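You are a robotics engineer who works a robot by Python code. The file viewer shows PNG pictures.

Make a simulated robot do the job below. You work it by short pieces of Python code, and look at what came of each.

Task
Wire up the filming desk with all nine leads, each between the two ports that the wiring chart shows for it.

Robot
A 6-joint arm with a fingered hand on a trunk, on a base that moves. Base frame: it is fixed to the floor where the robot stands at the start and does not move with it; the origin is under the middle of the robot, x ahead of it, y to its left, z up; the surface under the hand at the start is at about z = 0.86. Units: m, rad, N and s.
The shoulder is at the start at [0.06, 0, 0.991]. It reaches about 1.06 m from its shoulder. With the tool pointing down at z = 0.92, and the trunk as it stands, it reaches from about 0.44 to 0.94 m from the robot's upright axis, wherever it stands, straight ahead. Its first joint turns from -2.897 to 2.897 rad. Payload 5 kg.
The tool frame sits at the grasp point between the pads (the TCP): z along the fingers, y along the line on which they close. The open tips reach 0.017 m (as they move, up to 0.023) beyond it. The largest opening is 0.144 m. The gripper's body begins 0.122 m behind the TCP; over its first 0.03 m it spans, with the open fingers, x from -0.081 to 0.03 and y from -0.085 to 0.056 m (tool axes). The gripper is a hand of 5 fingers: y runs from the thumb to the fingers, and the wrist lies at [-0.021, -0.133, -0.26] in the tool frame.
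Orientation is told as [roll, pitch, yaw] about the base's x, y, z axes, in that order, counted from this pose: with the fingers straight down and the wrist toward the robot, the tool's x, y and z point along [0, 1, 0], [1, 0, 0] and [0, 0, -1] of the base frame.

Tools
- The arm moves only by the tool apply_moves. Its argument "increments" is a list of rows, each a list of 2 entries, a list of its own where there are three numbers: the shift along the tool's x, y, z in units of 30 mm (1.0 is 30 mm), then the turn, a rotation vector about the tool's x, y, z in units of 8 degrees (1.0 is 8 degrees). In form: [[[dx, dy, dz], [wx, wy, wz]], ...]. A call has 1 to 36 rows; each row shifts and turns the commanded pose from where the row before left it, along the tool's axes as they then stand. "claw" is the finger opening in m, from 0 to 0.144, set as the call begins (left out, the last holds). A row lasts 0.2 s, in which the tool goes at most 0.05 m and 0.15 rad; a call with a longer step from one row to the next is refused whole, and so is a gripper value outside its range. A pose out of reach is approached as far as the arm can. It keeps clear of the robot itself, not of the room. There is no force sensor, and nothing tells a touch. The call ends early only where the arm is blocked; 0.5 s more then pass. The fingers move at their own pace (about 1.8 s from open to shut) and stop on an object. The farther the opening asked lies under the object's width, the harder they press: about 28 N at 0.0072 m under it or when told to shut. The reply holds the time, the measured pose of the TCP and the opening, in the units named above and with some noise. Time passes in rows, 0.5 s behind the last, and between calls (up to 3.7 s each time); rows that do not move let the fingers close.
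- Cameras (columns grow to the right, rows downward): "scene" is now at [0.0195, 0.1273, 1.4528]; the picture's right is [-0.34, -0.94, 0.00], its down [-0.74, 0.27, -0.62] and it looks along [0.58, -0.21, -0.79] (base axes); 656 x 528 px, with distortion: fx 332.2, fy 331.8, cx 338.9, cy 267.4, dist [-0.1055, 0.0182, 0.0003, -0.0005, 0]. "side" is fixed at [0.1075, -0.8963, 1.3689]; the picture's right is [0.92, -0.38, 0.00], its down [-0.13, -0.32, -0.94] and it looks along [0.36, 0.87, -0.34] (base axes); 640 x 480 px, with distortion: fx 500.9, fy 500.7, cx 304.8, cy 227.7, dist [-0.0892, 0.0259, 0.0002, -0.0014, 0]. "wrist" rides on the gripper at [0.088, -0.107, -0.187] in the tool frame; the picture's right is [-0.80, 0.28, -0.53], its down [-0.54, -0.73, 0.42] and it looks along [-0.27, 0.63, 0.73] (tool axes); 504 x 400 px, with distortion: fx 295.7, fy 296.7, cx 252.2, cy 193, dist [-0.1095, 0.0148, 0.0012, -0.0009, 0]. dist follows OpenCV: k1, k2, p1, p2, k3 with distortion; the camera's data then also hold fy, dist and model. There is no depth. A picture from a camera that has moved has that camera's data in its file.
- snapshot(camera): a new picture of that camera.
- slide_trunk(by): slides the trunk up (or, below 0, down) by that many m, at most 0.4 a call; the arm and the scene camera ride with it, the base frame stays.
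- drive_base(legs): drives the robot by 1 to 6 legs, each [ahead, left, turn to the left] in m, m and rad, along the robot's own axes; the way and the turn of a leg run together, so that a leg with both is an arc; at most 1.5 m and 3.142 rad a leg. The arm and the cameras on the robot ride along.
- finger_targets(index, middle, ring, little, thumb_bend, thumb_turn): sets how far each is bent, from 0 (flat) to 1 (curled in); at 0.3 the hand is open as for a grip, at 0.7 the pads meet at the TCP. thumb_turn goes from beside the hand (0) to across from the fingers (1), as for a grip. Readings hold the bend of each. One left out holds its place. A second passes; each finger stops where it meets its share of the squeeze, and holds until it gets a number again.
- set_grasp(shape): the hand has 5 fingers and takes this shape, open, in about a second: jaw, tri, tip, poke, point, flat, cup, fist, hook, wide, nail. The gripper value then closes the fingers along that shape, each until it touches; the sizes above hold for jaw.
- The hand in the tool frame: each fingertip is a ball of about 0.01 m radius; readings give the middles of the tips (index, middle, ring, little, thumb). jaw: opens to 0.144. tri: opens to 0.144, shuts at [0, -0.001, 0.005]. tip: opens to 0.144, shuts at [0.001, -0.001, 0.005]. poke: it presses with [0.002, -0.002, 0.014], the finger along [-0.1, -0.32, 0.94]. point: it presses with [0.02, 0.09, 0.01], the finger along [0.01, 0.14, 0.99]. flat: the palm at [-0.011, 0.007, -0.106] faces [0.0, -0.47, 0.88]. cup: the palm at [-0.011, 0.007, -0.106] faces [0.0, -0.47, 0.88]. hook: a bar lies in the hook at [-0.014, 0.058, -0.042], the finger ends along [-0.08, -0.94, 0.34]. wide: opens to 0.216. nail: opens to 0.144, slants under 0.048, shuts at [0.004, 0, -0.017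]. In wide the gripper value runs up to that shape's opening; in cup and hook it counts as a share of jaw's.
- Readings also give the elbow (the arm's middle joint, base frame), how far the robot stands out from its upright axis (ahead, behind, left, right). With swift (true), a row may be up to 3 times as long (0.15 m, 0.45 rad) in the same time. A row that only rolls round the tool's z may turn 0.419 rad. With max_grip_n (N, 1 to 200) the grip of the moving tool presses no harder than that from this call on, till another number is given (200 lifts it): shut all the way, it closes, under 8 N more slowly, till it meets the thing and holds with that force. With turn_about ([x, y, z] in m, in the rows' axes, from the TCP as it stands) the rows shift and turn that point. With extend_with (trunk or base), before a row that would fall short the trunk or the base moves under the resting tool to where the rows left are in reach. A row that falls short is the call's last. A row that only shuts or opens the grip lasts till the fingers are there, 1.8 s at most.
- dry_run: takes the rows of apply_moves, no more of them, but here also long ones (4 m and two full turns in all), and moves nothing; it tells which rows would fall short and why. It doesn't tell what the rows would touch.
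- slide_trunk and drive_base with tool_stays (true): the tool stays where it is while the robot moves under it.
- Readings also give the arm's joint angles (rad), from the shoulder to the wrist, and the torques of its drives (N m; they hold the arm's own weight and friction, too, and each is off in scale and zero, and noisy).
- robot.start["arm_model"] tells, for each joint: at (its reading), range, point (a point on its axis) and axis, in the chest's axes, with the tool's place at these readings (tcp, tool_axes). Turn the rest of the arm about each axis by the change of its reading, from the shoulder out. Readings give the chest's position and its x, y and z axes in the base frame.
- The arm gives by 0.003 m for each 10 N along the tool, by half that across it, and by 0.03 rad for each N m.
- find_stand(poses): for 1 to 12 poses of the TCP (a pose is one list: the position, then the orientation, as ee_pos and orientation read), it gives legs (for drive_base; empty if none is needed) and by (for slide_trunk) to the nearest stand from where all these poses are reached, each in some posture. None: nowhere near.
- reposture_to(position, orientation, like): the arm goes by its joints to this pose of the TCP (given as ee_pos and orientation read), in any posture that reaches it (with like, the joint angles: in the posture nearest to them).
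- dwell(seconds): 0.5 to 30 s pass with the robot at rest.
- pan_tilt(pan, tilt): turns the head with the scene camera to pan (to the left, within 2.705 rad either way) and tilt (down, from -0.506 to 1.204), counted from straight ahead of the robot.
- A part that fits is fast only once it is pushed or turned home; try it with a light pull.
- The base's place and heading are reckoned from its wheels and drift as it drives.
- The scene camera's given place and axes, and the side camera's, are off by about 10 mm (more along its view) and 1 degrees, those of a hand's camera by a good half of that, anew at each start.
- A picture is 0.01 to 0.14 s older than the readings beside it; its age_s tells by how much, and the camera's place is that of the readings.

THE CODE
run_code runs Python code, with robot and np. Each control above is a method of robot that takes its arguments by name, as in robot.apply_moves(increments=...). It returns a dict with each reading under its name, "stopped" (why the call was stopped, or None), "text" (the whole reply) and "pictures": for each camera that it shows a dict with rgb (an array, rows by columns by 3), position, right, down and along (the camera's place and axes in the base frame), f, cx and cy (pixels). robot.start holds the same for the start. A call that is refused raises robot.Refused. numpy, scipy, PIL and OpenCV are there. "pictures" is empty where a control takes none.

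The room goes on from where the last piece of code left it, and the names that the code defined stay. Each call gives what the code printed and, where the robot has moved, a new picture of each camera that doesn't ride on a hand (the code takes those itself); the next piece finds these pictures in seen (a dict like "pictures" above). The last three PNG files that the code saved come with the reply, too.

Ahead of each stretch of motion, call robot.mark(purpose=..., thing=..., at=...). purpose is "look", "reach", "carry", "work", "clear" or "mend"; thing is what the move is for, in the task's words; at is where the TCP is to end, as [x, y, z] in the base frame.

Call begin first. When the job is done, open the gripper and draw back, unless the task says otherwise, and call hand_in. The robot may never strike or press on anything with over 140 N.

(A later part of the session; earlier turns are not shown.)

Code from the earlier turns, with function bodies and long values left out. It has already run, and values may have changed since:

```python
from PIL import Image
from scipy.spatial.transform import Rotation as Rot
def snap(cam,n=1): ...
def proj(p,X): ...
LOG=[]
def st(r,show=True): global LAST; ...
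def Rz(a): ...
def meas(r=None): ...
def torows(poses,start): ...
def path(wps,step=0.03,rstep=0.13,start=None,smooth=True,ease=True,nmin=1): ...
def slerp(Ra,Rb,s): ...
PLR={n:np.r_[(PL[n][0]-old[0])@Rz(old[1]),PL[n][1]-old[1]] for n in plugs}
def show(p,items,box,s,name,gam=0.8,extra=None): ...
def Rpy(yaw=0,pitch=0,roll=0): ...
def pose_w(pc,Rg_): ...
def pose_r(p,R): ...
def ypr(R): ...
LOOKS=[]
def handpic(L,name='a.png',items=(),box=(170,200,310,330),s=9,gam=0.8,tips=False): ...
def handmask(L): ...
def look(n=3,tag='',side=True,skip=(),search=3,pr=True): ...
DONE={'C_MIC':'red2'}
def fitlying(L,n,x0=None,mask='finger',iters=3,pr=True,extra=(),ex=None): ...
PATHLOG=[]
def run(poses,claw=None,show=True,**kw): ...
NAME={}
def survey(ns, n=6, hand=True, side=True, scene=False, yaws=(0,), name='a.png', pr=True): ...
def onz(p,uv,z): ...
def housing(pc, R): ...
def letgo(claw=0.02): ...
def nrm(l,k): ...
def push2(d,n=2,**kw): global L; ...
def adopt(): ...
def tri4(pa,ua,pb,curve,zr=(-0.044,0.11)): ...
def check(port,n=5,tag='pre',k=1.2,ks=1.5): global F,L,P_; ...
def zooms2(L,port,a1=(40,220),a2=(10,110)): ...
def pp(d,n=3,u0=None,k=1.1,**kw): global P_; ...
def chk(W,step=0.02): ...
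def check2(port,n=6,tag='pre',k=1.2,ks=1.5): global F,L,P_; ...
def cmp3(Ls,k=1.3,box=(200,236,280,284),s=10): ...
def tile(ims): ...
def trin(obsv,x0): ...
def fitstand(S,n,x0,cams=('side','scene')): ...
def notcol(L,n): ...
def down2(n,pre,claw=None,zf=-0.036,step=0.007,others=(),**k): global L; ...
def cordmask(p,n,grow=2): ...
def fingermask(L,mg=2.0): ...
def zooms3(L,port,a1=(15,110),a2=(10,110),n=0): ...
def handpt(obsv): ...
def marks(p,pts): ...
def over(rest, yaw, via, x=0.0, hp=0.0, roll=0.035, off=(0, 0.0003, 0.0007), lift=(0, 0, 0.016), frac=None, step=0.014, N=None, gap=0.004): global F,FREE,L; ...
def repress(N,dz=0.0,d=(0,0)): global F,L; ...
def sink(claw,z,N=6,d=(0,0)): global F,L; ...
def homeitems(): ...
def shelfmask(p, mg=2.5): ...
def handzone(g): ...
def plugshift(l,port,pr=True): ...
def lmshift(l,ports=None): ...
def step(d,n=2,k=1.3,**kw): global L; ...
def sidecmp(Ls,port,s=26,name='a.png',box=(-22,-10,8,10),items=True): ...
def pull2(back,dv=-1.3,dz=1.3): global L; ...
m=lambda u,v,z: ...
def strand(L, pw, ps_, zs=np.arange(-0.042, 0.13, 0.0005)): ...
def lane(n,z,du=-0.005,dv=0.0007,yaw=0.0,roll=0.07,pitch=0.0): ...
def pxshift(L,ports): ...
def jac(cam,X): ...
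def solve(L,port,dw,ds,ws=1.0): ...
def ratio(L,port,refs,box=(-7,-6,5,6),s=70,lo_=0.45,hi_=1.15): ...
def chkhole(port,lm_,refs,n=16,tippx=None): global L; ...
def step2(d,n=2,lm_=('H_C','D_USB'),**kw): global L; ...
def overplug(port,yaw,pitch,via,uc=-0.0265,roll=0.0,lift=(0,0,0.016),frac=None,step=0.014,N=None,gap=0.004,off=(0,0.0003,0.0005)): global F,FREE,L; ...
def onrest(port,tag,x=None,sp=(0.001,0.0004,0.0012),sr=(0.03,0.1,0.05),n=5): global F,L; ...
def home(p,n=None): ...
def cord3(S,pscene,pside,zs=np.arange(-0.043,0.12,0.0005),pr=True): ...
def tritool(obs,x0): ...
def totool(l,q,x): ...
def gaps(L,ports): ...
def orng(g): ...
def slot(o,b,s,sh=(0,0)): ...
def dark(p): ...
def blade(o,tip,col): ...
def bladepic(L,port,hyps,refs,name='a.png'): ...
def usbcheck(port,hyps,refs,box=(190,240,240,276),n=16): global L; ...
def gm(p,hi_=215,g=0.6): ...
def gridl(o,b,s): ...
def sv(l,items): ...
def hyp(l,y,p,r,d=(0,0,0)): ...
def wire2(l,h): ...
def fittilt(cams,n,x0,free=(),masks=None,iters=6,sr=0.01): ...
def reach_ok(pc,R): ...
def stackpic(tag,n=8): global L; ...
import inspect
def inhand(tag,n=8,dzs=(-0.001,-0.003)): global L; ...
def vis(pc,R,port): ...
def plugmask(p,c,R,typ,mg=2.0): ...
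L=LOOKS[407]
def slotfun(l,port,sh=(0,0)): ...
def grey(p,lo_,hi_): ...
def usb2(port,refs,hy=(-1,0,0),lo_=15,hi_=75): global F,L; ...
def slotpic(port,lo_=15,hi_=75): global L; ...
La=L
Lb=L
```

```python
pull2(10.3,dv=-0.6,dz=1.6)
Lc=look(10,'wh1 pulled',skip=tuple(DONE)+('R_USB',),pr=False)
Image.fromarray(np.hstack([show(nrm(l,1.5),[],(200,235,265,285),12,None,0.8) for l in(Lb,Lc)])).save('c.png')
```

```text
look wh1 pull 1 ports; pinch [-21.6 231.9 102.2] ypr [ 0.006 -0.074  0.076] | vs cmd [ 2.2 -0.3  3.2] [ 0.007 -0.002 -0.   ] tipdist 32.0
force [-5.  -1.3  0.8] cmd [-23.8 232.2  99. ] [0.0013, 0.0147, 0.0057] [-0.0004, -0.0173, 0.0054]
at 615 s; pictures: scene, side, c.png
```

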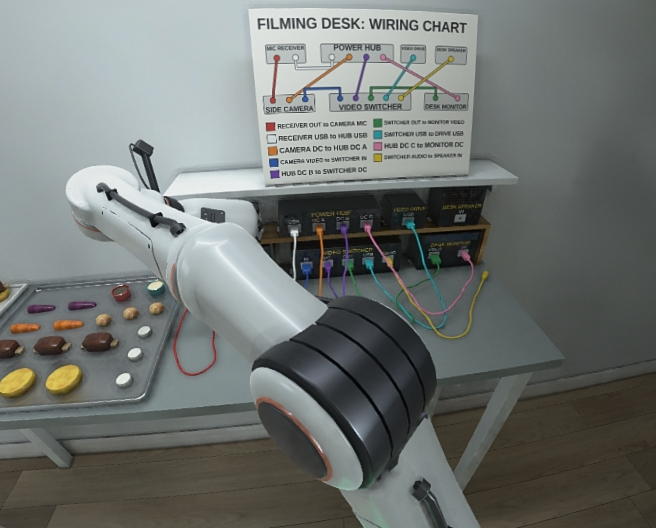

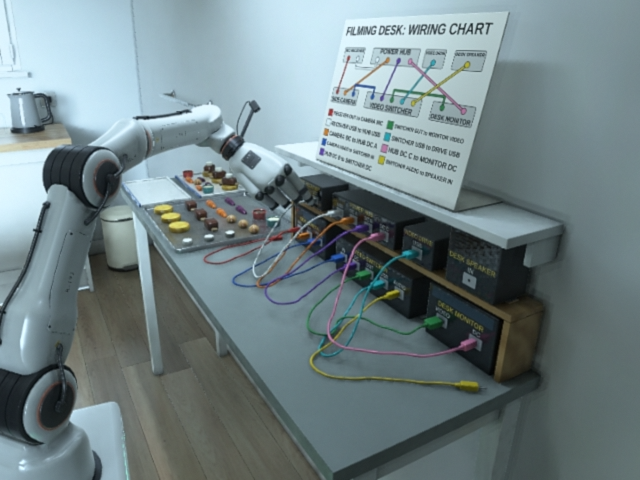

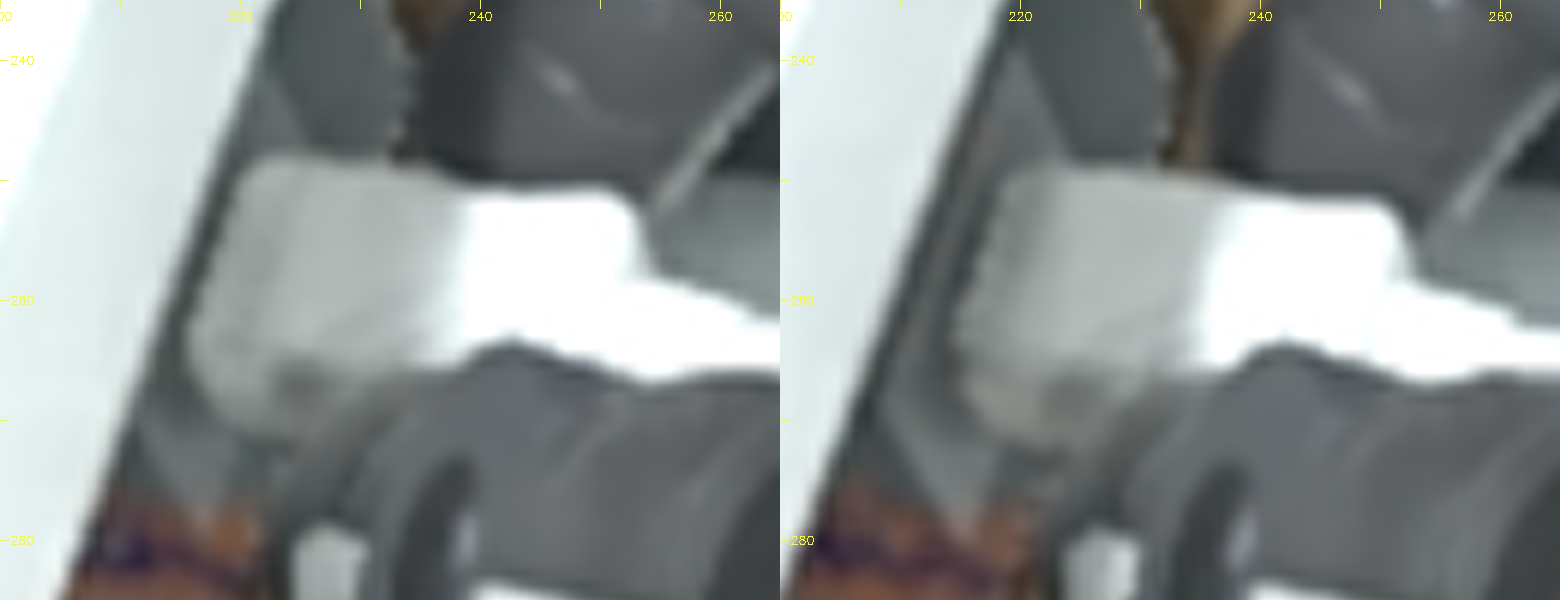

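```python
for i,l in enumerate(LOOKS):
    if l['tag'][:3] in('ye1','red','or2','pi1'):
        print(i,l['tag'],(l['pc']*1000).round(1),'vs cmd',((l['pc']-l['cmd'][0])*1000).round(1),ypr(l['R']).round(2),round(np.linalg.norm(l['tips'][0]-l['tips'][1])*1000,1),l['r']['t'])
S=survey((),n=12,scene=True)
b=proj(S['side'],m(-100,340,-38))[0]
it=[(PLR['red1'][:3],Rz(PLR['red1'][3]),'aud')]
show(S['side'],it,(b[0]-70,b[1]-55,b[0]+80,b[1]+50),10,'a.png',0.75)
show(S['cam'],it,(120,200,400,400),5,'b.png',0.8)
```

```text
.1] [-0.15 -0.    0.  ] 39.1 12.7
1 red2 shut [-84.  300.2 -32.5] vs cmd [ 0.5 -0.8  1. ] [-0.15 -0.   -0.  ] 26.7 14.0
2 red2 lifted [-77.  304.1 -10.2] vs cmd [-0.4  0.1 -1.7] [-0.09  0.    0.  ] 16.6 15.5
3 red2 lifted again [-77.  304.1 -10.2] vs cmd [-0.4  0.1 -1.7] [-0.09  0.    0.  ] 16.6 15.5
4 red2 down [-76.6 303.9 -28. ] vs cmd [-0.1 -0.1  1. ] [-0.09 -0.    0.  ] 15.4 16.8
5 red2 released [-76.4 303.2 -30.5] vs cmd [ 0.2 -0.8 -1.5] [-0.09  0.    0.  ] 39.0 18.3
6 red2 open low [-77.1 303.5 -34.3] vs cmd [ 0.4 -1.7  2.2] [ 0.02 -0.    0.06] 36.8 19.4
7 red2 shut5 [-78.2 305.  -33.8] vs cmd [-0.6 -0.7  1.7] [ 0.02 -0.    0.06] 30.4 20.2
8 red2 carried [-51.6 307.9   3. ] vs cmd [ 0.3 -1.1 -0.8] [ 0.01 -0.    0.06] 21.7 21.9
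11 red2 open 3 [-58.5 311.  -34.2] vs cmd [ 1.  -1.4  0.8] [ 0.01 -0.    0.05] 35.0 30.4
15 red2 pre [-35.8 307.5   5.1] vs cmd [ 1.8 -1.7 -0.7] [-0.04 -0.01  0.04] 28.5 35.2
16 red2 near [-32.9 310.5   3.6] vs cmd [ 0.8 -0.2 -1.3] [-0.01 -0.01  0.06] 28.5 36.3
17 red2 in5 [-25.8 308.8   4.3] vs cmd [-0.2 -0.2 -1. ] [ 0.   -0.01  0.06] 27.7 37.8
18 red2 home? [-13.6 307.9   6.7] vs cmd [-0.  -1.1  1.4] [ 0.   -0.01  0.06] 18.4 39.3
19 red2 let go [-19.3 310.7   0.8] vs cmd [ 1.2  0.2 -0.2] [ 0.01 -0.    0.02] 41.5 41.4
212 ye1 hover [ -49.5 -308.7  -14.6] vs cmd [ 0.5 -0.2 -0.6] [-0.13  0.02  0.07] 41.2 354.8
214 ye1 open [ -50.  -308.3  -33.8] vs cmd [ 0.1 -0.   2.2] [-0.12  0.02  0.07] 35.3 356.1
215 ye1 shut [ -50.1 -308.5  -34.1] vs cmd [-0.  -0.2  1.9] [-0.12  0.02  0.07] 29.8 356.8
216 ye1 over pi2 [ -79.5 -265.2  -15.6] vs cmd [ 0.1 -1.1 -0.1] [-0.01  0.01  0.03] 29.7 359.0
217 ye1 pressed [ -79.4 -265.2  -24.1] vs cmd [ 0.2 -1.4  4.9] [-0.01  0.01  0.03] 28.6 360.5
218 ye1 pressed [ -80.1 -264.6  -30.3] vs cmd [-0.5 -0.7 -0.1] [-0.01  0.01  0.03] 28.7 361.1
219 ye1 lifted [ -78.6 -264.7  -16.2] vs cmd [ 1.  -0.8 -1. ] [-0.01  0.02  0.03] 21.7 363.3
221 ye1 pre [-35.9 -99.3  -3.1] vs cmd [ 0.7 -0.8 -0.2] [-0.04 -0.01  0.03] 22.4 368.3
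222 ye1 pre2 [-35.9 -99.3  -3.1] vs cmd [ 0.7 -0.8 -0.2] [-0.04 -0.01  0.03] 22.4 368.3
223 ye1 pre3 [-35.9 -99.3  -3.1] vs cmd [ 0.7 -0.8 -0.2] [-0.04 -0.01  0.03] 22.4 368.3
224 ye1 pre3 [-35.9 -99.3  -3.1] vs cmd [ 0.7 -0.8 -0.2] [-0.04 -0.01  0.03] 22.4 368.3
225 ye1 feed [ -34.4 -100.1   -3.9] vs cmd [-0.9  0.5  0. ] [-0.06  0.01  0.03] 22.4 369.5
226 ye1 feed [ -34.4 -100.1   -3.9] vs cmd [-0.9  0.5  0. ] [-0.06  0.01  0.03] 22.4 369.5
227 ye1 push [ -27.8 -101.3   -3.4] vs cmd [-1.2 -0.7  0.6] [-0.06  0.01  0.04] 21.5 370.8
228 ye1 push [ -23.8 -100.9   -4.3] vs cmd [-4.2 -1.3  0.5] [-0.07  0.01  0.04] 21.3 371.8
229 ye1 push [-20.3 -99.8  -4.4] vs cmd [-5.7 -1.8  1.1] [-0.07  0.01  0.04] 22.0 372.6
230 ye1 regrip open [-25.9 -99.5   0.4] vs cmd [-0.4 -0.3 -0.8] [-0.06  0.01  0.04] 39.5 374.9
231 ye1 push [-24.6 -99.5   1.1] vs cmd [0.1 0.  0.2] [-0.06  0.    0.04] 25.9 377.0
232 ye1 push [-19.6 -99.9   1.2] vs cmd [-3.4 -1.1  0.8] [-0.06  0.01  0.04] 27.7 378.3
233 ye1 push [-15.5 -99.9   2.9] vs cmd [-5.3 -1.4  2.5] [-0.06  0.01  0.05] 27.4 379.2
234 ye1 push [-14.6 -98.1   2.9] vs cmd [-6.6  0.2  3. ] [-0.06  0.01  0.04] 26.0 379.7
235 ye1 pull [-17.  -99.8   1.5] vs cmd [ 2.  -0.5  0.3] [-0.05  0.    0.04] 27.0 380.6
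248 pi1 hover [ -79.4 -222.2  -14.4] vs cmd [-0.5  0.4 -0.4] [-0.1  -0.    0.07] 41.7 399.3
249 pi1 open [ -62.5 -218.6  -33.4] vs cmd [0.3 0.4 2.6] [-0.18 -0.    0.08] 41.0 400.9
250 pi1 shut [ -61.8 -219.4  -33.2] vs cmd [1.1 0.7 2.8] [-0.18 -0.01  0.08] 31.8 401.6
251 pi1 pre [-32.8 -41.9 107.1] vs cmd [-0.2  0.1  0.7] [ 0.01 -0.02  0.04] 30.0 407.1
252 pi1 feed [-29.4 -44.1 106.4] vs cmd [ 0.3 -0.7  0.4] [-0.01 -0.04  0.04] 29.3 408.4
253 pi1 zoom [-29.4 -44.1 106.4] vs cmd [ 0.3 -0.7  0.4] [-0.01 -0.04  0.04] 29.3 408.4
254 pi1 feed [-25.4 -43.7 105.3] vs cmd [ 0.1 -1.5 -0.7] [-0.01 -0.04  0.04] 18.7 409.5
255 pi1 zoom [-25.4 -43.7 105.3] vs cmd [ 0.1 -1.5 -0.7] [-0.01 -0.04  0.04] 18.7 409.5
257 pi1 cord hover [-68.2 -51.7  10.1] vs cmd [ 0.8  0.3 -0.9] [0.56 0.04 0.03] 43.5 411.6
258 pi1 cord open [-65.6 -46.2 -29. ] vs cmd [-0.1 -0.7 -0.5] [0.56 0.04 0.03] 43.5 412.9
259 pi1 cord shut [-64.3 -46.7 -29.2] vs cmd [ 0.9 -0.9 -0.7] [0.55 0.04 0.03] 21.2 414.2
260 pi1 drawn [-115.9  -56.8  -28.1] vs cmd [ 1.3 -0.  -0.6] [0.55 0.04 0.03] 19.9 416.7
261 pi1 hover [-96.6 -40.6   8. ] vs cmd [ 0.4 -0.6  0. ] [0.66 0.12 0.03] 46.4 420.2
263 pi1 half down [-94.5 -44.4 -26.5] vs cmd [-0.1  0.2  0.5] [0.64 0.07 0.07] 38.5 422.7
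264 pi1 open [-94.2 -45.  -33.3] vs cmd [-0.   0.2  2.7] [0.66 0.06 0.07] 40.3 423.8
265 pi1 shut [-94.5 -45.2 -33.4] vs cmd [-0.4  0.   2.6] [0.66 0.05 0.07] 29.0 425.1
266 pi1 over pu1 [-53.   31.2 -14.7] vs cmd [-0.7 -0.4  1.8] [0.01 0.   0.04] 28.3 428.6
267 pi1 pressed [-52.1  33.4 -19.9] vs cmd [-0.2 -0.4  7.4] [ 0.01 -0.01  0.04] 28.4 430.4
268 pi1 pressed [-52.3  33.5 -19.9] vs cmd [-0.4 -0.4  7.4] [ 0.01 -0.01  0.04] 27.3 431.2
269 pi1 sunk [-52.2  33.4 -24.5] vs cmd [-1.1  0.3  1.3] [0.01 0.   0.04] 30.9 432.1
270 pi1 sunk [-52.4  33.5 -25. ] vs cmd [-1.2  0.4  1.4] [0.02 0.01 0.04] 28.4 433.2
271 pi1 pre [-32.4 -40.9 101.6] vs cmd [-0.2 -1.   0.4] [-0.17 -0.02  0.  ] 28.4 436.7
272 pi1 zoom [-32.4 -40.9 101.6] vs cmd [-0.2 -1.   0.4] [-0.17 -0.02  0.  ] 28.4 436.7
273 pi1 feed [-31.1 -39.9 102.2] vs cmd [-2.4 -0.6  1. ] [-0.17 -0.01  0.  ] 28.4 437.8
274 pi1 zoom [-31.1 -39.9 102.2] vs cmd [-2.4 -0.6  1. ] [-0.17 -0.01  0.  ] 28.4 437.8
275 pi1 push [-26.1 -40.7 101.4] vs cmd [-2.4 -1.9  0.2] [-0.17 -0.01  0.  ] 28.9 438.8
276 pi1 push [-20.2 -38.4 100.6] vs cmd [-4.1 -0.5  0.1] [-0.17 -0.01  0.01] 26.3 439.8
277 pi1 push [-16.7 -38.2 101.2] vs cmd [-5.  -0.7  1.4] [-0.17 -0.01  0.  ] 27.3 440.4
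278 pi1 push [-16.1 -38.5 101.7] vs cmd [-7.6 -1.2  2.3] [-0.17 -0.01  0.  ] 26.6 441.0
279 pi1 pull [-18.4 -39.  100.5] vs cmd [ 2.1 -0.4 -0.3] [-0.17 -0.01  0.  ] 27.3 442.0
317 or2 hover [-70.3 150.7 -13.3] vs cmd [-0.5  0.3  0.7] [-0.1  -0.    0.07] 41.4 491.5
318 or2 open [-69.3 151.6 -33.9] vs cmd [-0.9  0.8  2.1] [-0.1  -0.    0.07] 39.3 493.1
319 or2 shut [-68.8 152.1 -33.8] vs cmd [-0.4  1.3  2.2] [-0.1  -0.    0.08] 32.5 493.8
320 or2 over W_IN [-32.5  99.7  18.5] vs cmd [ 0.6 -0.8  0.1] [-0.14 -0.17  0.05] 30.5 496.4
321 or2 sunk W_IN [-31.2 100.9   9.9] vs cmd [ 0.6 -0.3  1.3] [-0.14 -0.17  0.05] 30.8 498.2
322 or2 sunk W_IN [-31.  100.9   9.4] vs cmd [ 0.8 -0.3  0.8] [-0.14 -0.17  0.05] 31.9 499.2
323 or2 sunk W_IN [-35.  101.8   7.7] vs cmd [-0.4  0.5  0.3] [-0.09 -0.24  0.05] 32.4 500.4
324 or2 on blue [-35.  101.8   7.7] vs cmd [-0.4  0.5  0.3] [-0.09 -0.24  0.05] 32.4 500.4
325 or2 pre [-34.   64.5 101.3] vs cmd [ 0.1 -1.   0.1] [0.07 0.01 0.04] 28.3 503.8
326 or2 zoom [-34.   64.5 101.3] vs cmd [ 0.1 -1.   0.1] [0.07 0.01 0.04] 28.3 503.8
327 or2 zoom [-34.   64.5 101.3] vs cmd [ 0.1 -1.   0.1] [0.07 0.01 0.04] 28.3 503.8
328 or2 feed [-32.8  64.7 102.6] vs cmd [-1.7 -0.7  0.4] [0.05 0.01 0.04] 28.3 504.7
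329 or2 zoom [-32.8  64.7 102.6] vs cmd [-1.7 -0.7  0.4] [0.05 0.01 0.04] 28.3 504.7
330 or2 push [-27.6  63.9 103.4] vs cmd [-0.  -1.6  1.9] [0.05 0.01 0.04] 28.3 505.8
331 or2 push [-25.5  65.5 102.8] vs cmd [-2.9 -0.4  1.8] [0.05 0.01 0.04] 28.2 506.9
332 or2 push [-22.6  66.8 102.5] vs cmd [-4.5 -0.9  3. ] [0.04 0.01 0.04] 27.3 507.8
333 or2 push [-19.5  66.  101.8] vs cmd [-6.4 -2.3  2.8] [0.04 0.01 0.04] 27.2 508.8
334 or2 push [-17.9  66.3 104. ] vs cmd [-7.4 -2.7  6.1] [0.04 0.01 0.04] 29.0 509.5
335 or2 pull [-20.6  66.6 101.3] vs cmd [0.9 0.5 0.4] [0.05 0.01 0.04] 28.1 510.4
336 or2 zoom [-20.6  66.6 101.3] vs cmd [0.9 0.5 0.4] [0.05 0.01 0.04] 28.1 510.4
337 or2 open in port [-20.1  67.4  99. ] vs cmd [ 0.4  0.6 -0.3] [ 0.03 -0.02 -0.  ] 41.2 511.5
338 or2 push [-18.1  65.6 101.2] vs cmd [-5.  -1.8  2.4] [ 0.02 -0.02  0.  ] 27.7 514.0
339 or2 push [-17.4  66.9 101.3] vs cmd [-6.2 -1.4  3.3] [ 0.02 -0.02  0.  ] 28.2 514.6
340 or2 pull [-18.1  66.2 100.4] vs cmd [ 3.1 -0.1  0.5] [ 0.03 -0.02 -0.  ] 28.5 515.4
at 615 s; pictures: a.png, b.png
```

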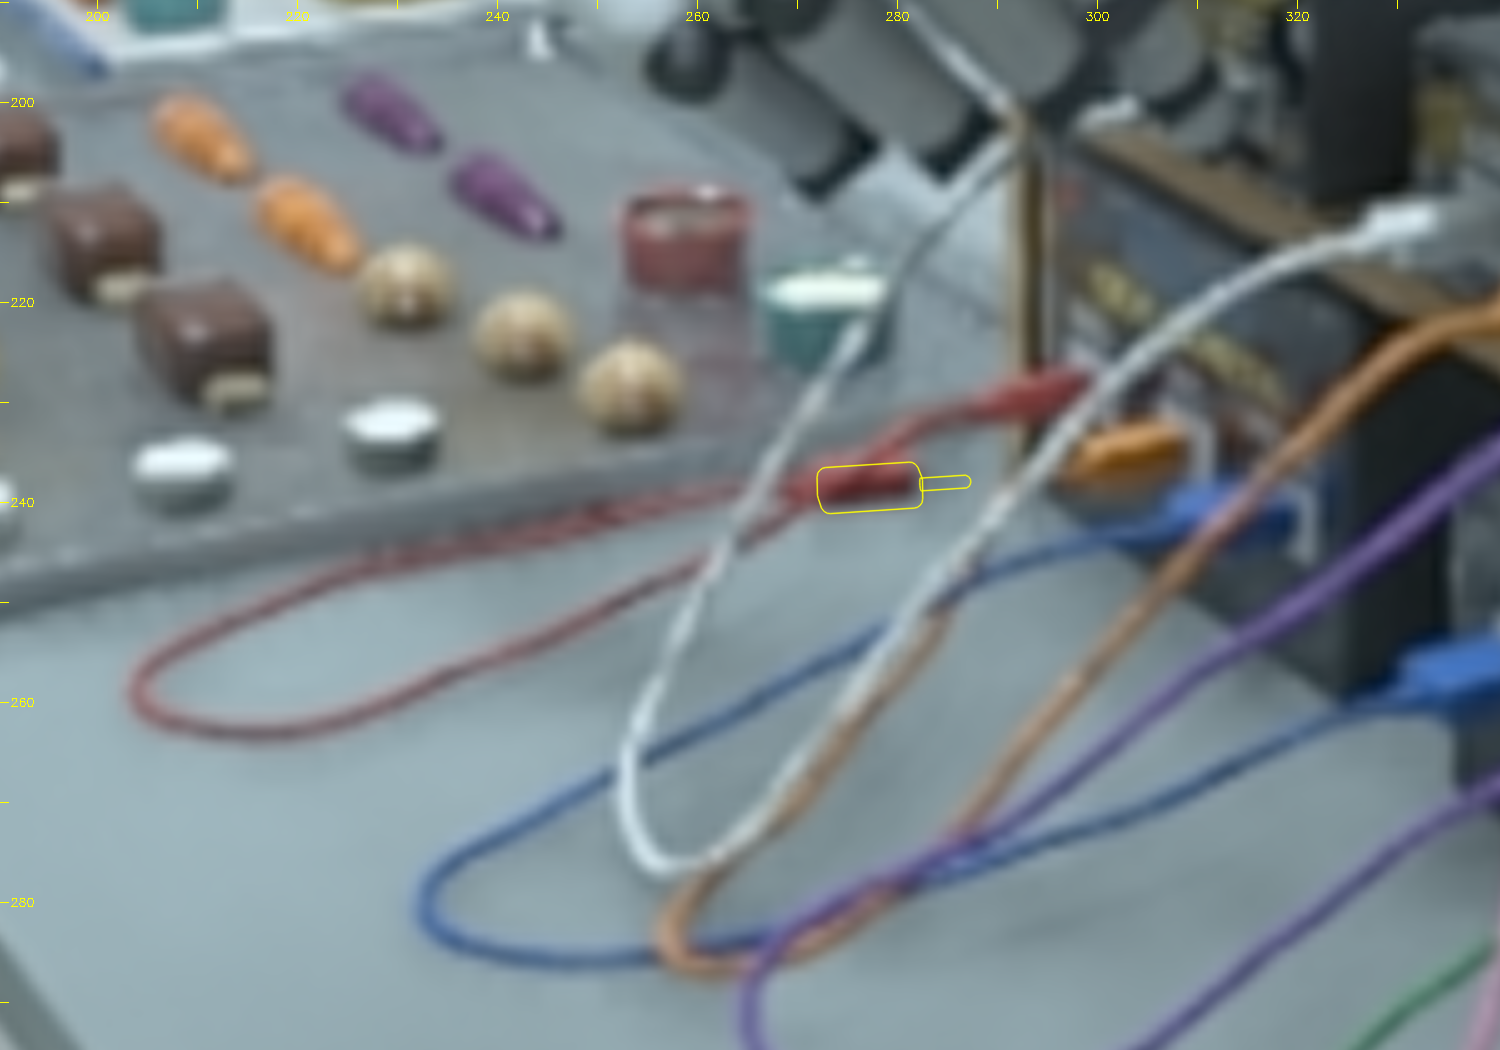

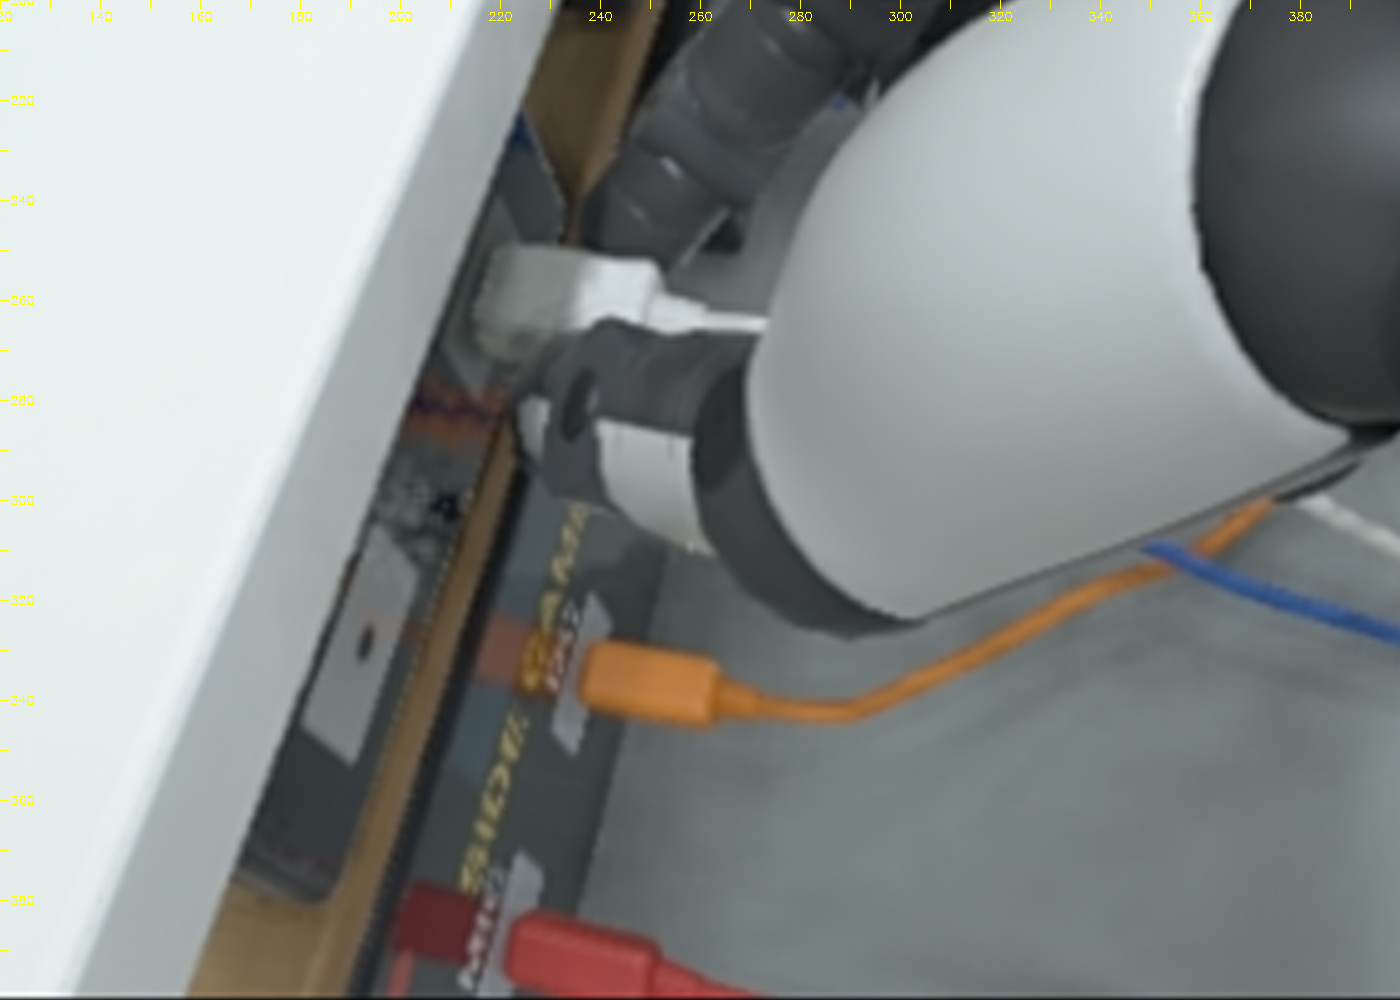

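```python
PLR['red1']=np.r_[m(-42.0,360.5,-38.9),-0.32]
cp,cR=letgo(0.0235)
CUR=('red1','R_OUT')
H=lane('red1',-0.010,du=-0.005,dv=0.0005,yaw=-0.25,roll=0.07,pitch=0.0)
robot.mark(purpose='reach',thing=NAME['red1'],at=pose_w(*H)[0].tolist())
W=[(cp+m(-6,0,12),cR),(cp+m(-20,4,25),cR),(m(-62,300,116),slerp(cR,H[1],0.2)),(m(-68,352,60),slerp(cR,H[1],0.6)),(m(-55,362,15),slerp(cR,H[1],0.9)),H]
ps=path([pose_w(*w) for w in W],step=0.022);hg=min(housing(*pose_r(*p)) for p in ps);print(len(ps),hg);assert hg>5
run(ps,show=False);FREE=LAST
L=look(8,'red1 hover',skip=tuple(DONE))
PLR['red1']=fitlying(L,'red1')
handpic(L,'a.png',items=[(PLR['red1'][:3],Rz(PLR['red1'][3]),'aud')],box=(160,200,320,370),s=7,tips=True)
```

```text
14 27.1
look red1 hover 1 ports; pinch [-59.1 358.7  27.1] ypr [-0.191 -0.017  0.086] | vs cmd [-12.5  -3.9  37.1] [ 0.059 -0.021  0.011] tipdist 44.7
lying red1 [-39.1 361.7 -38.9] -0.092 moved [2.9  1.17 0.23] cost/n 2.5
at 619 s; pictures: scene, side, a.png
```

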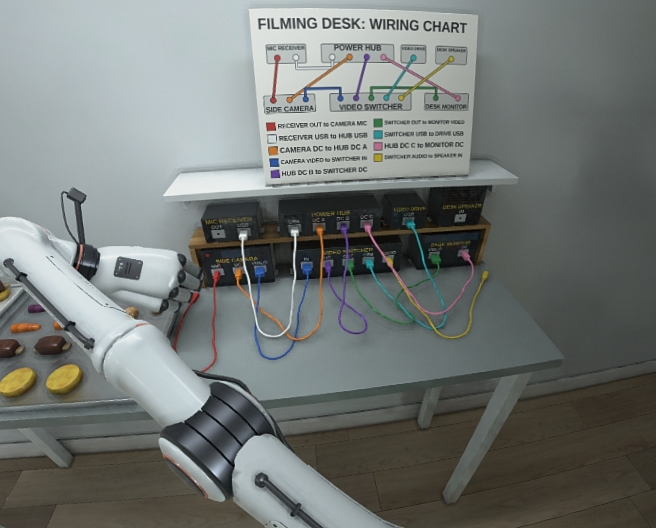

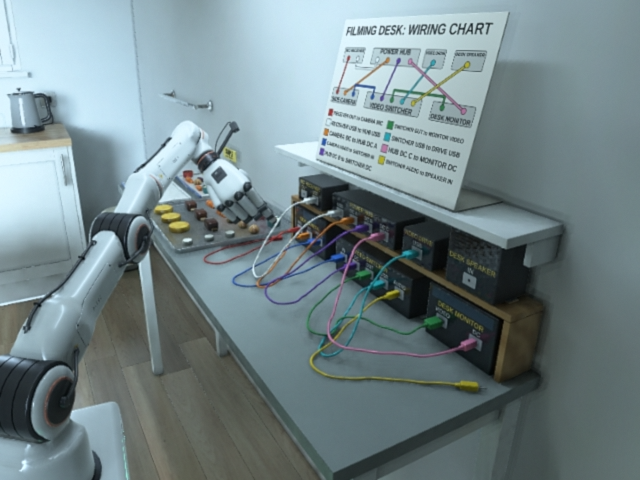

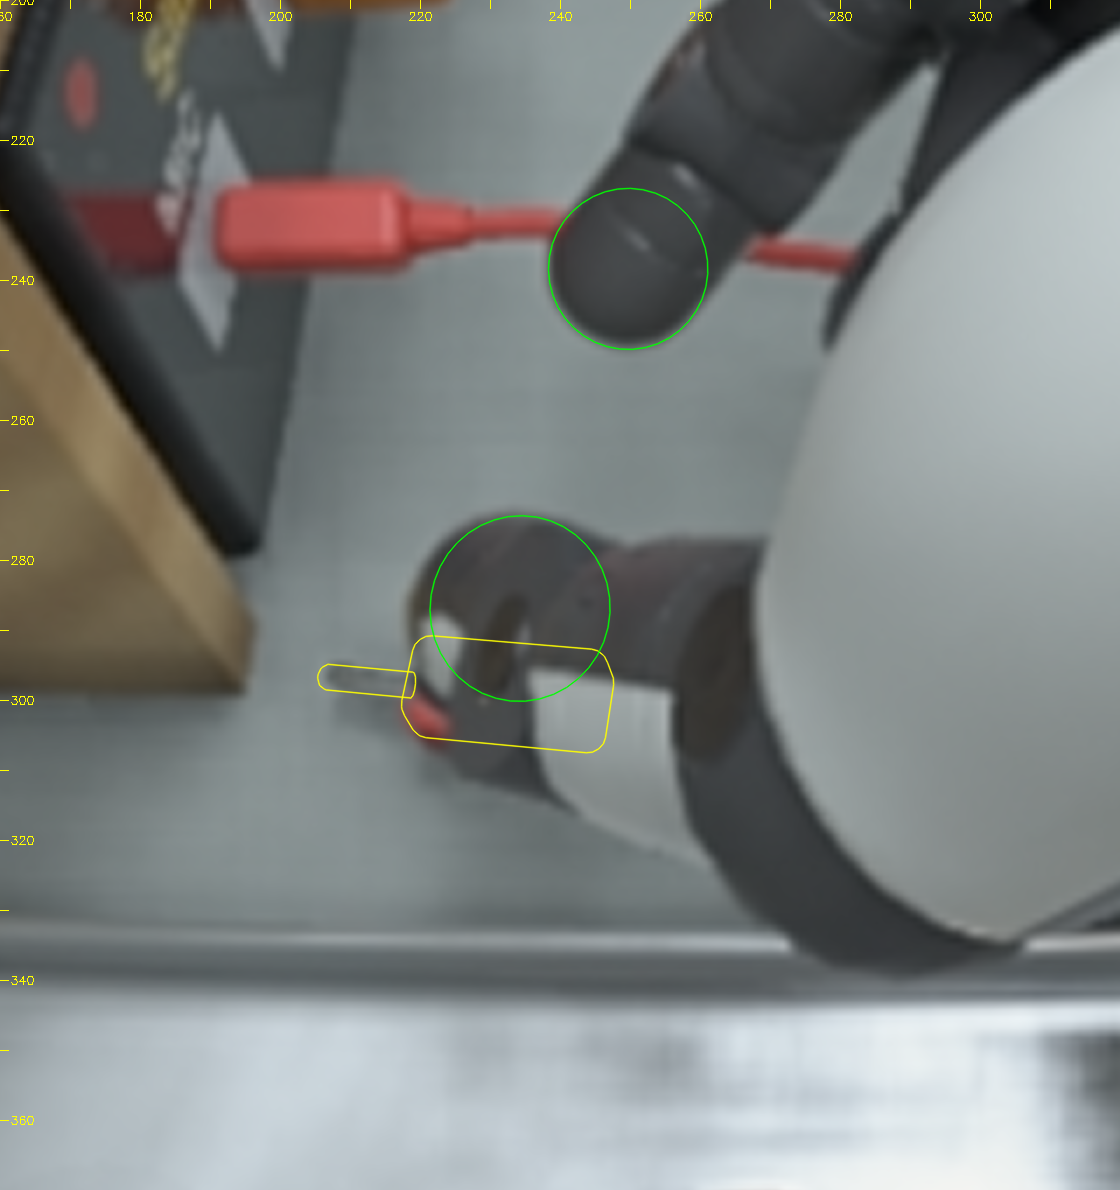

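```python
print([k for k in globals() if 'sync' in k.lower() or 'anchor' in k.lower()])
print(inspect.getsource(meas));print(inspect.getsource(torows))
ps_=PATHLOG[-1][1];print([(pose_r(*p)[0]*1000).round(1).tolist() for p in ps_[9:]],ypr(pose_r(*ps_[11])[1]),(pose_r(*meas())[0]*1000).round(1),ypr(pose_r(*meas())[1]))
print(robot.dry_run(increments=[[[0,0,0],[0,0,0]]])['text'])
for i,l in enumerate(LOG):
    if 'out of reach' in l.get('text',''): print(i,l['t'])
b=proj(L['side'],m(-45,360,-38))[0]
L['side']['rgb']=snap('side',16)['rgb']
r_=fittilt([L['cam'],L['side']],'red1',[-0.040,0.3615,-0.2,0.0],masks=[lambda g:handmask(L)(g)&(g[...,0]>219),lambda g:g[...,0]<273.5])
Image.fromarray(np.hstack([show(L['cam'],[r_[0]+('aud',)],(195,280,245,320),16,None,0.8),show(L['side'],[r_[0]+('aud',)],(b[0]-25,b[1]-20,b[0]+25,b[1]+20),16,None,0.8)[:640]])).save('a.png')
print([(onz(L['cam'],q,-0.032)*1000).round(1).tolist() for q in[(200,334.5),(230,334.8),(260,335)]])
```

```text
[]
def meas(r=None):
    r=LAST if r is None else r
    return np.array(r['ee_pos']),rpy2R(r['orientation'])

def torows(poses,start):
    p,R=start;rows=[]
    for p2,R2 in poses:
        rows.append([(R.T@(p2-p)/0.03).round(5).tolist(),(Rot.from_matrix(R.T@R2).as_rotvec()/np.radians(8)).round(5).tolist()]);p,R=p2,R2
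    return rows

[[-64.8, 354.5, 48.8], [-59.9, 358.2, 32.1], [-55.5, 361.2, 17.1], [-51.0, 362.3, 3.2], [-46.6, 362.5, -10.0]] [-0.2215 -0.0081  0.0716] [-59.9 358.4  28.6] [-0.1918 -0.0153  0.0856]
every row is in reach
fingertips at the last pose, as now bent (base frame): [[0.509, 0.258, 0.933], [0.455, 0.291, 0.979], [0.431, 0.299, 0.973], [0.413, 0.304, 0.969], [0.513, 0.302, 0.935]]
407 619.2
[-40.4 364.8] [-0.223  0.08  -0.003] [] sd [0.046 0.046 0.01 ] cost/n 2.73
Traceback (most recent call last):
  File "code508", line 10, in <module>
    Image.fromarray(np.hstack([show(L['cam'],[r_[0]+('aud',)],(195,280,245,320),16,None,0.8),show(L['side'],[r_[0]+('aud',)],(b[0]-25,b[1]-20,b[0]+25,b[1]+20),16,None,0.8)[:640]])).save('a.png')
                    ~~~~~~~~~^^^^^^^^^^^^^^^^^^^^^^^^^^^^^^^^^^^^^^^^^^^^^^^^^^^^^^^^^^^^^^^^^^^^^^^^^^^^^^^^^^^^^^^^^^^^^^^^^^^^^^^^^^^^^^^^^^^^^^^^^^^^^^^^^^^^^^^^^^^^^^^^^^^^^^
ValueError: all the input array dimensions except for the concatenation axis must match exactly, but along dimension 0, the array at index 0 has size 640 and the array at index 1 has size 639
at 619 s; pictures: scene, side
```

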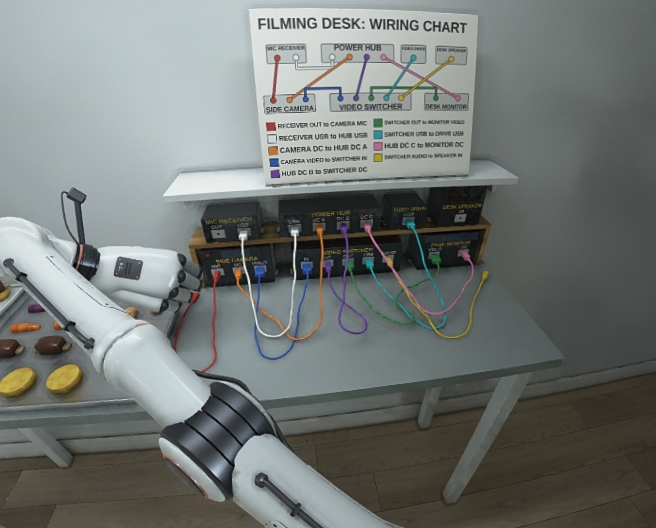

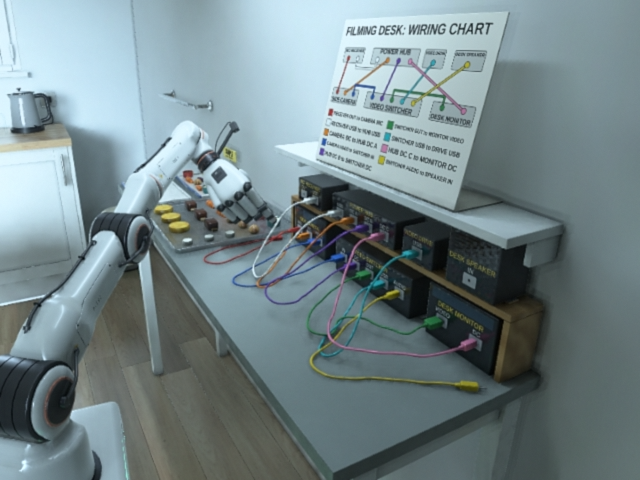

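```python
import re,json
def drytips(d):
    t=robot.dry_run(increments=[[(np.array(d)/0.03).tolist(),[0,0,0]]])['text'];k=re.search(r'\(base frame\): (\[\[.*?\]\])',t)
    return (np.array(json.loads(k.group(1))) if k else None),t
rng=np.random.default_rng(0);A=[];B=[];tp=np.array(LAST['fingertips'])
for i in range(24):
    d=rng.uniform(-0.3,0.3,3);X,t=drytips(d)
    if X is None: print(t[:200]);continue
    if 'every row is in reach' not in t and i<3: print(t[:400])
    A.append(d);B.append((X[[0,4]].mean(0),'every row' in t))
A=np.array(A);ok=np.array([b[1] for b in B]);Bm=np.array([b[0] for b in B]);print(ok.sum(),len(ok))
for sel in(ok,ok|True):
    a=A[sel]+tp[[0,4]].mean(0);b=Bm[sel]
    Rr=Rot.align_vectors(b-b.mean(0),a-a.mean(0))[0].as_matrix();p=b.mean(0)-Rr@a.mean(0)
    print('rms',np.abs(a@Rr.T+p-b).mean()*1000,(pose_r(p,Rr)[0]*1000).round(2),ypr(pose_r(p,Rr)[1]).round(4))
    if sel is ok: CAND=(p,Rr)
```

```text
would fall short: row 1 (row 1: the arm is stretched; short by 0.314 m and 0.0 rad; no clear posture reaches the last pose from here; it does with the base 0.141 m ahead and 0.141 to the left and the trunk moved by 0.3; with extend_with the robot looks for a place from which the rows are in reach)
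fingertips at the last pose, as now bent (base frame): [[0.406, 0.403, 1.197], [0.351, 0.436, 1.244],
would fall short: row 1 (row 1: joint 6 at its end (1 is at the shoulder); short by 0.061 m and 0.017 rad; another posture of the arm reaches the last pose; with extend_with the robot looks for a place from which the rows are in reach)
fingertips at the last pose, as now bent (base frame): [[0.435, 0.09, 0.549], [0.38, 0.123, 0.596], [0.356, 0.132, 0.59], [0.338, 0.136, 0.585], [0.439, 0.135, 0.55
7 24
rms 0.15591847970265352 [-58.99 358.54  26.67] [-0.1926 -0.0172  0.0885]
rms 0.16250799464529822 [-59.02 358.44  26.73] [-0.1924 -0.0174  0.0892]
at 619 s; pictures: scene, side
```

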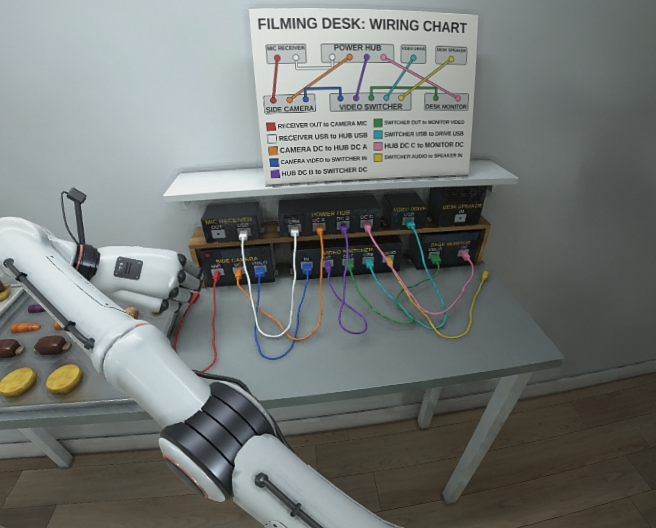

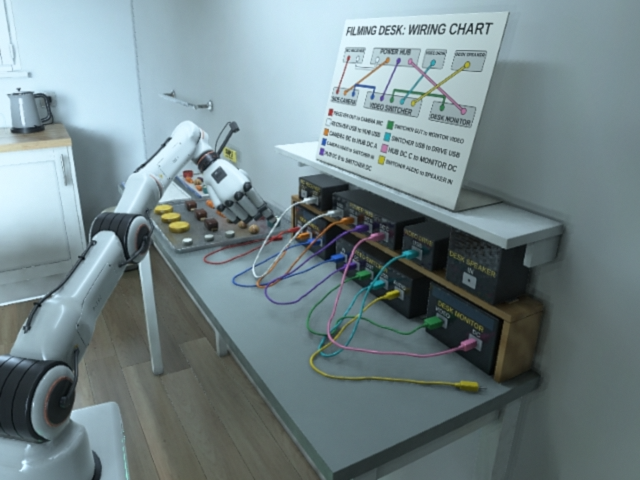

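```python
CMD=[p.copy(),Rr.copy()]
def dry(ps):
    return robot.dry_run(increments=torows(ps,CMD))['text'].split('\n')[0][:200]
PLR['red1']=np.r_[m(-40.4,363,-38.9),-0.2]
for yw in(-0.25,-0.2,-0.17,-0.14):
    W=[lane('red1',z,du=-0.005,dv=0.0005,yaw=yw,roll=0.07,pitch=pt_) for z,pt_ in((-0.012,0.0),(-0.036,0.0))]
    print(yw,dry(path([pose_w(*w) for w in W],step=0.012)))
b=proj(L['side'],m(-45,360,-38))[0].round()
it=[(PLR['red1'][:3],Rz(PLR['red1'][3]),'aud')]
Image.fromarray(np.hstack([show(L['cam'],it,(195,280,245,320),16,None,0.8),show(L['side'],it,(b[0]-25,b[1]-20,b[0]+25,b[1]+20),16,None,0.8)])).save('a.png')
print([(onz(L['cam'],q,-0.032)*1000).round(1).tolist() for q in[(200,334.5),(230,334.8),(260,335)]])
```

```text
-0.25 would fall short: row 2, 3, 4 (row 2: the arm is stretched; short by 0.008 m and 0.017 rad; the last pose is in reach with the trunk moved by 0.05 m; with extend_with the robot looks for a place from 
-0.2 would fall short: row 4 (row 4: the arm is stretched; short by 0.01 m and 0.017 rad; another posture of the arm reaches the last pose; with extend_with the robot looks for a place from which the rows 
-0.17 every row is in reach
-0.14 every row is in reach
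[[-14.2, 397.3, -32.0], [-41.3, 397.0, -32.0], [-67.7, 396.9, -32.0]]
at 619 s; pictures: scene, side, a.png
```

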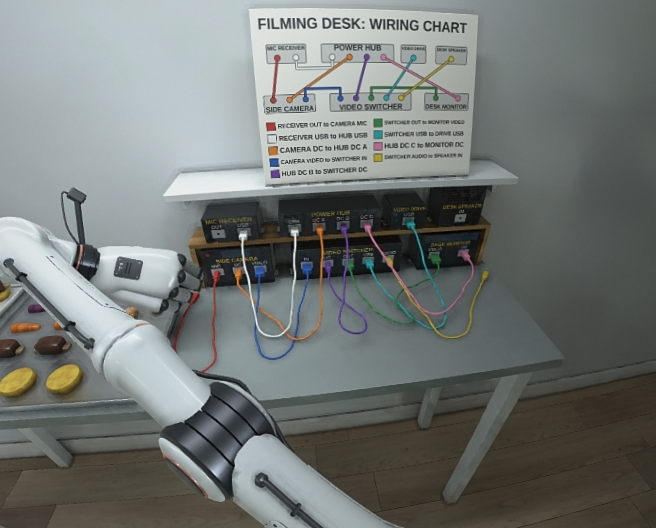

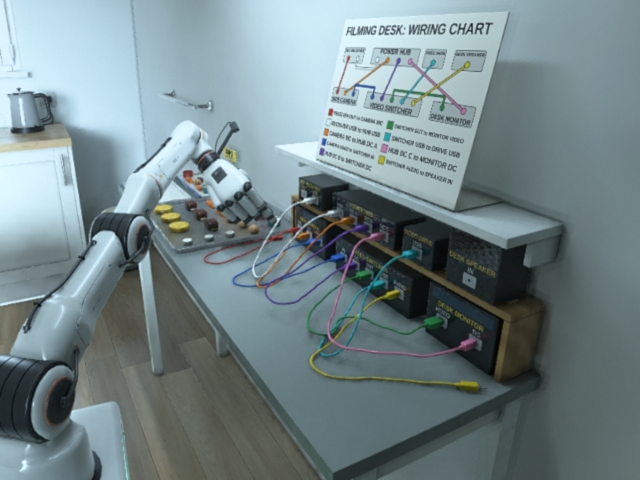

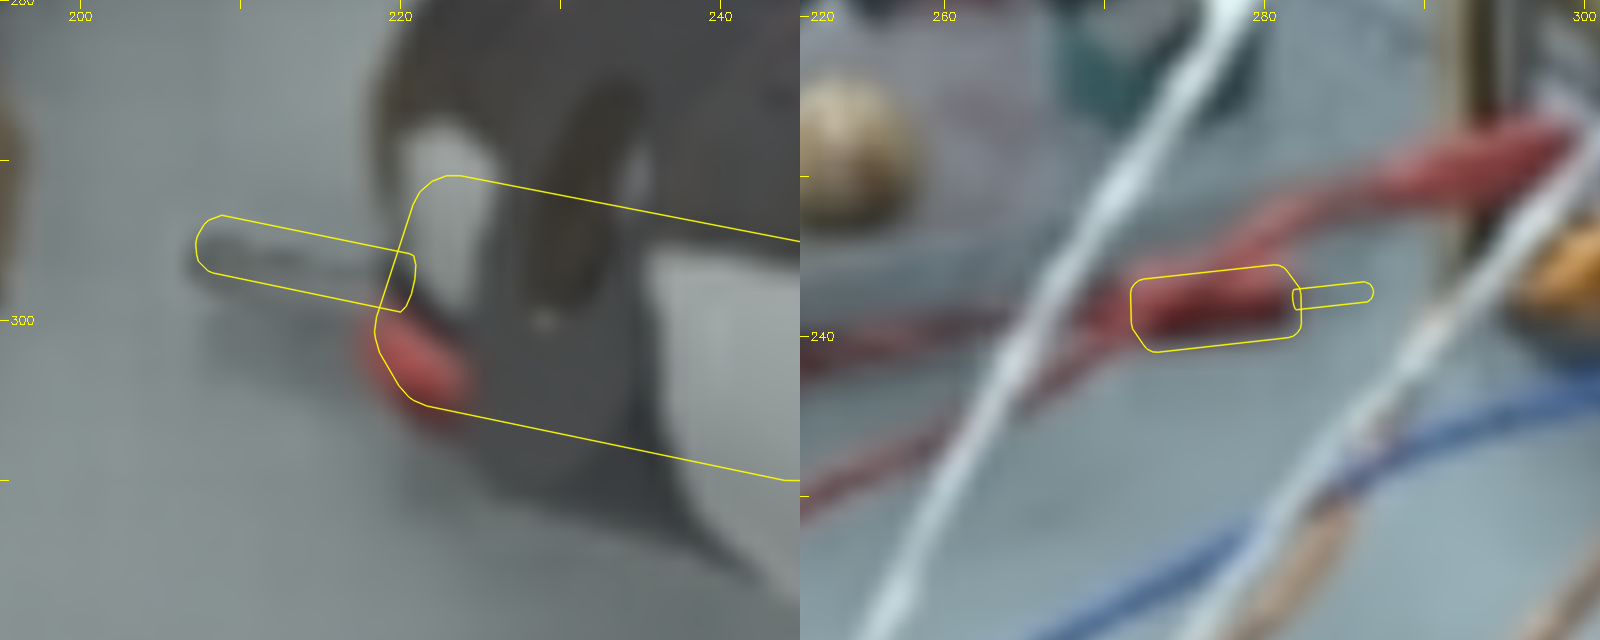

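```python
_run0=run
def run(poses,claw=None,show=True,**kw):
    r=_run0(poses,claw,show,**kw)
    if 'out of reach' in r['text']: print('!!! OUT OF REACH',[x for x in r['text'].split('\n') if 'out of reach' in x])
    return r
PLR['red1']=np.r_[m(-40.2,364.5,-38.9),-0.22]
Rh=Rpy(-0.16,0.0,0.07)
robot.mark(purpose='reach',thing=NAME['red1'],at=pose_w(m(-46,357.5,-36),Rh)[0].tolist())
ps=path([pose_w(m(-51,362,2),Rpy(-0.165,-0.005,0.075)),pose_w(m(-46,364,-21),Rh)],step=0.012);print(len(ps),dry(ps))
run(ps,claw=0.0175,max_grip_n=20,show=False);FREE=LAST
L=look(8,'red1 hover',skip=tuple(DONE));print((L['tips']*1000).round(1).tolist())
PLR['red1']=fitlying(L,'red1')
handpic(L,'a.png',items=[(PLR['red1'][:3],Rz(PLR['red1'][3]),'aud')],box=(180,220,290,330),s=9,tips=True)
```

```text
6 every row is in reach
look red1 hover 1 ports; pinch [-45.9 364.2 -20.7] ypr [-0.163 -0.004  0.071] | vs cmd [0.1 0.2 0.3] [-0.003 -0.004  0.001] tipdist 37.3
[[-49.1, 345.8, -21.6], [-42.4, 382.5, -19.8]]
lying red1 [-40.2 365.2 -38.9] -0.203 moved [-0.03  0.69  0.02] cost/n 0.9
at 621 s; pictures: scene, side, a.png
```

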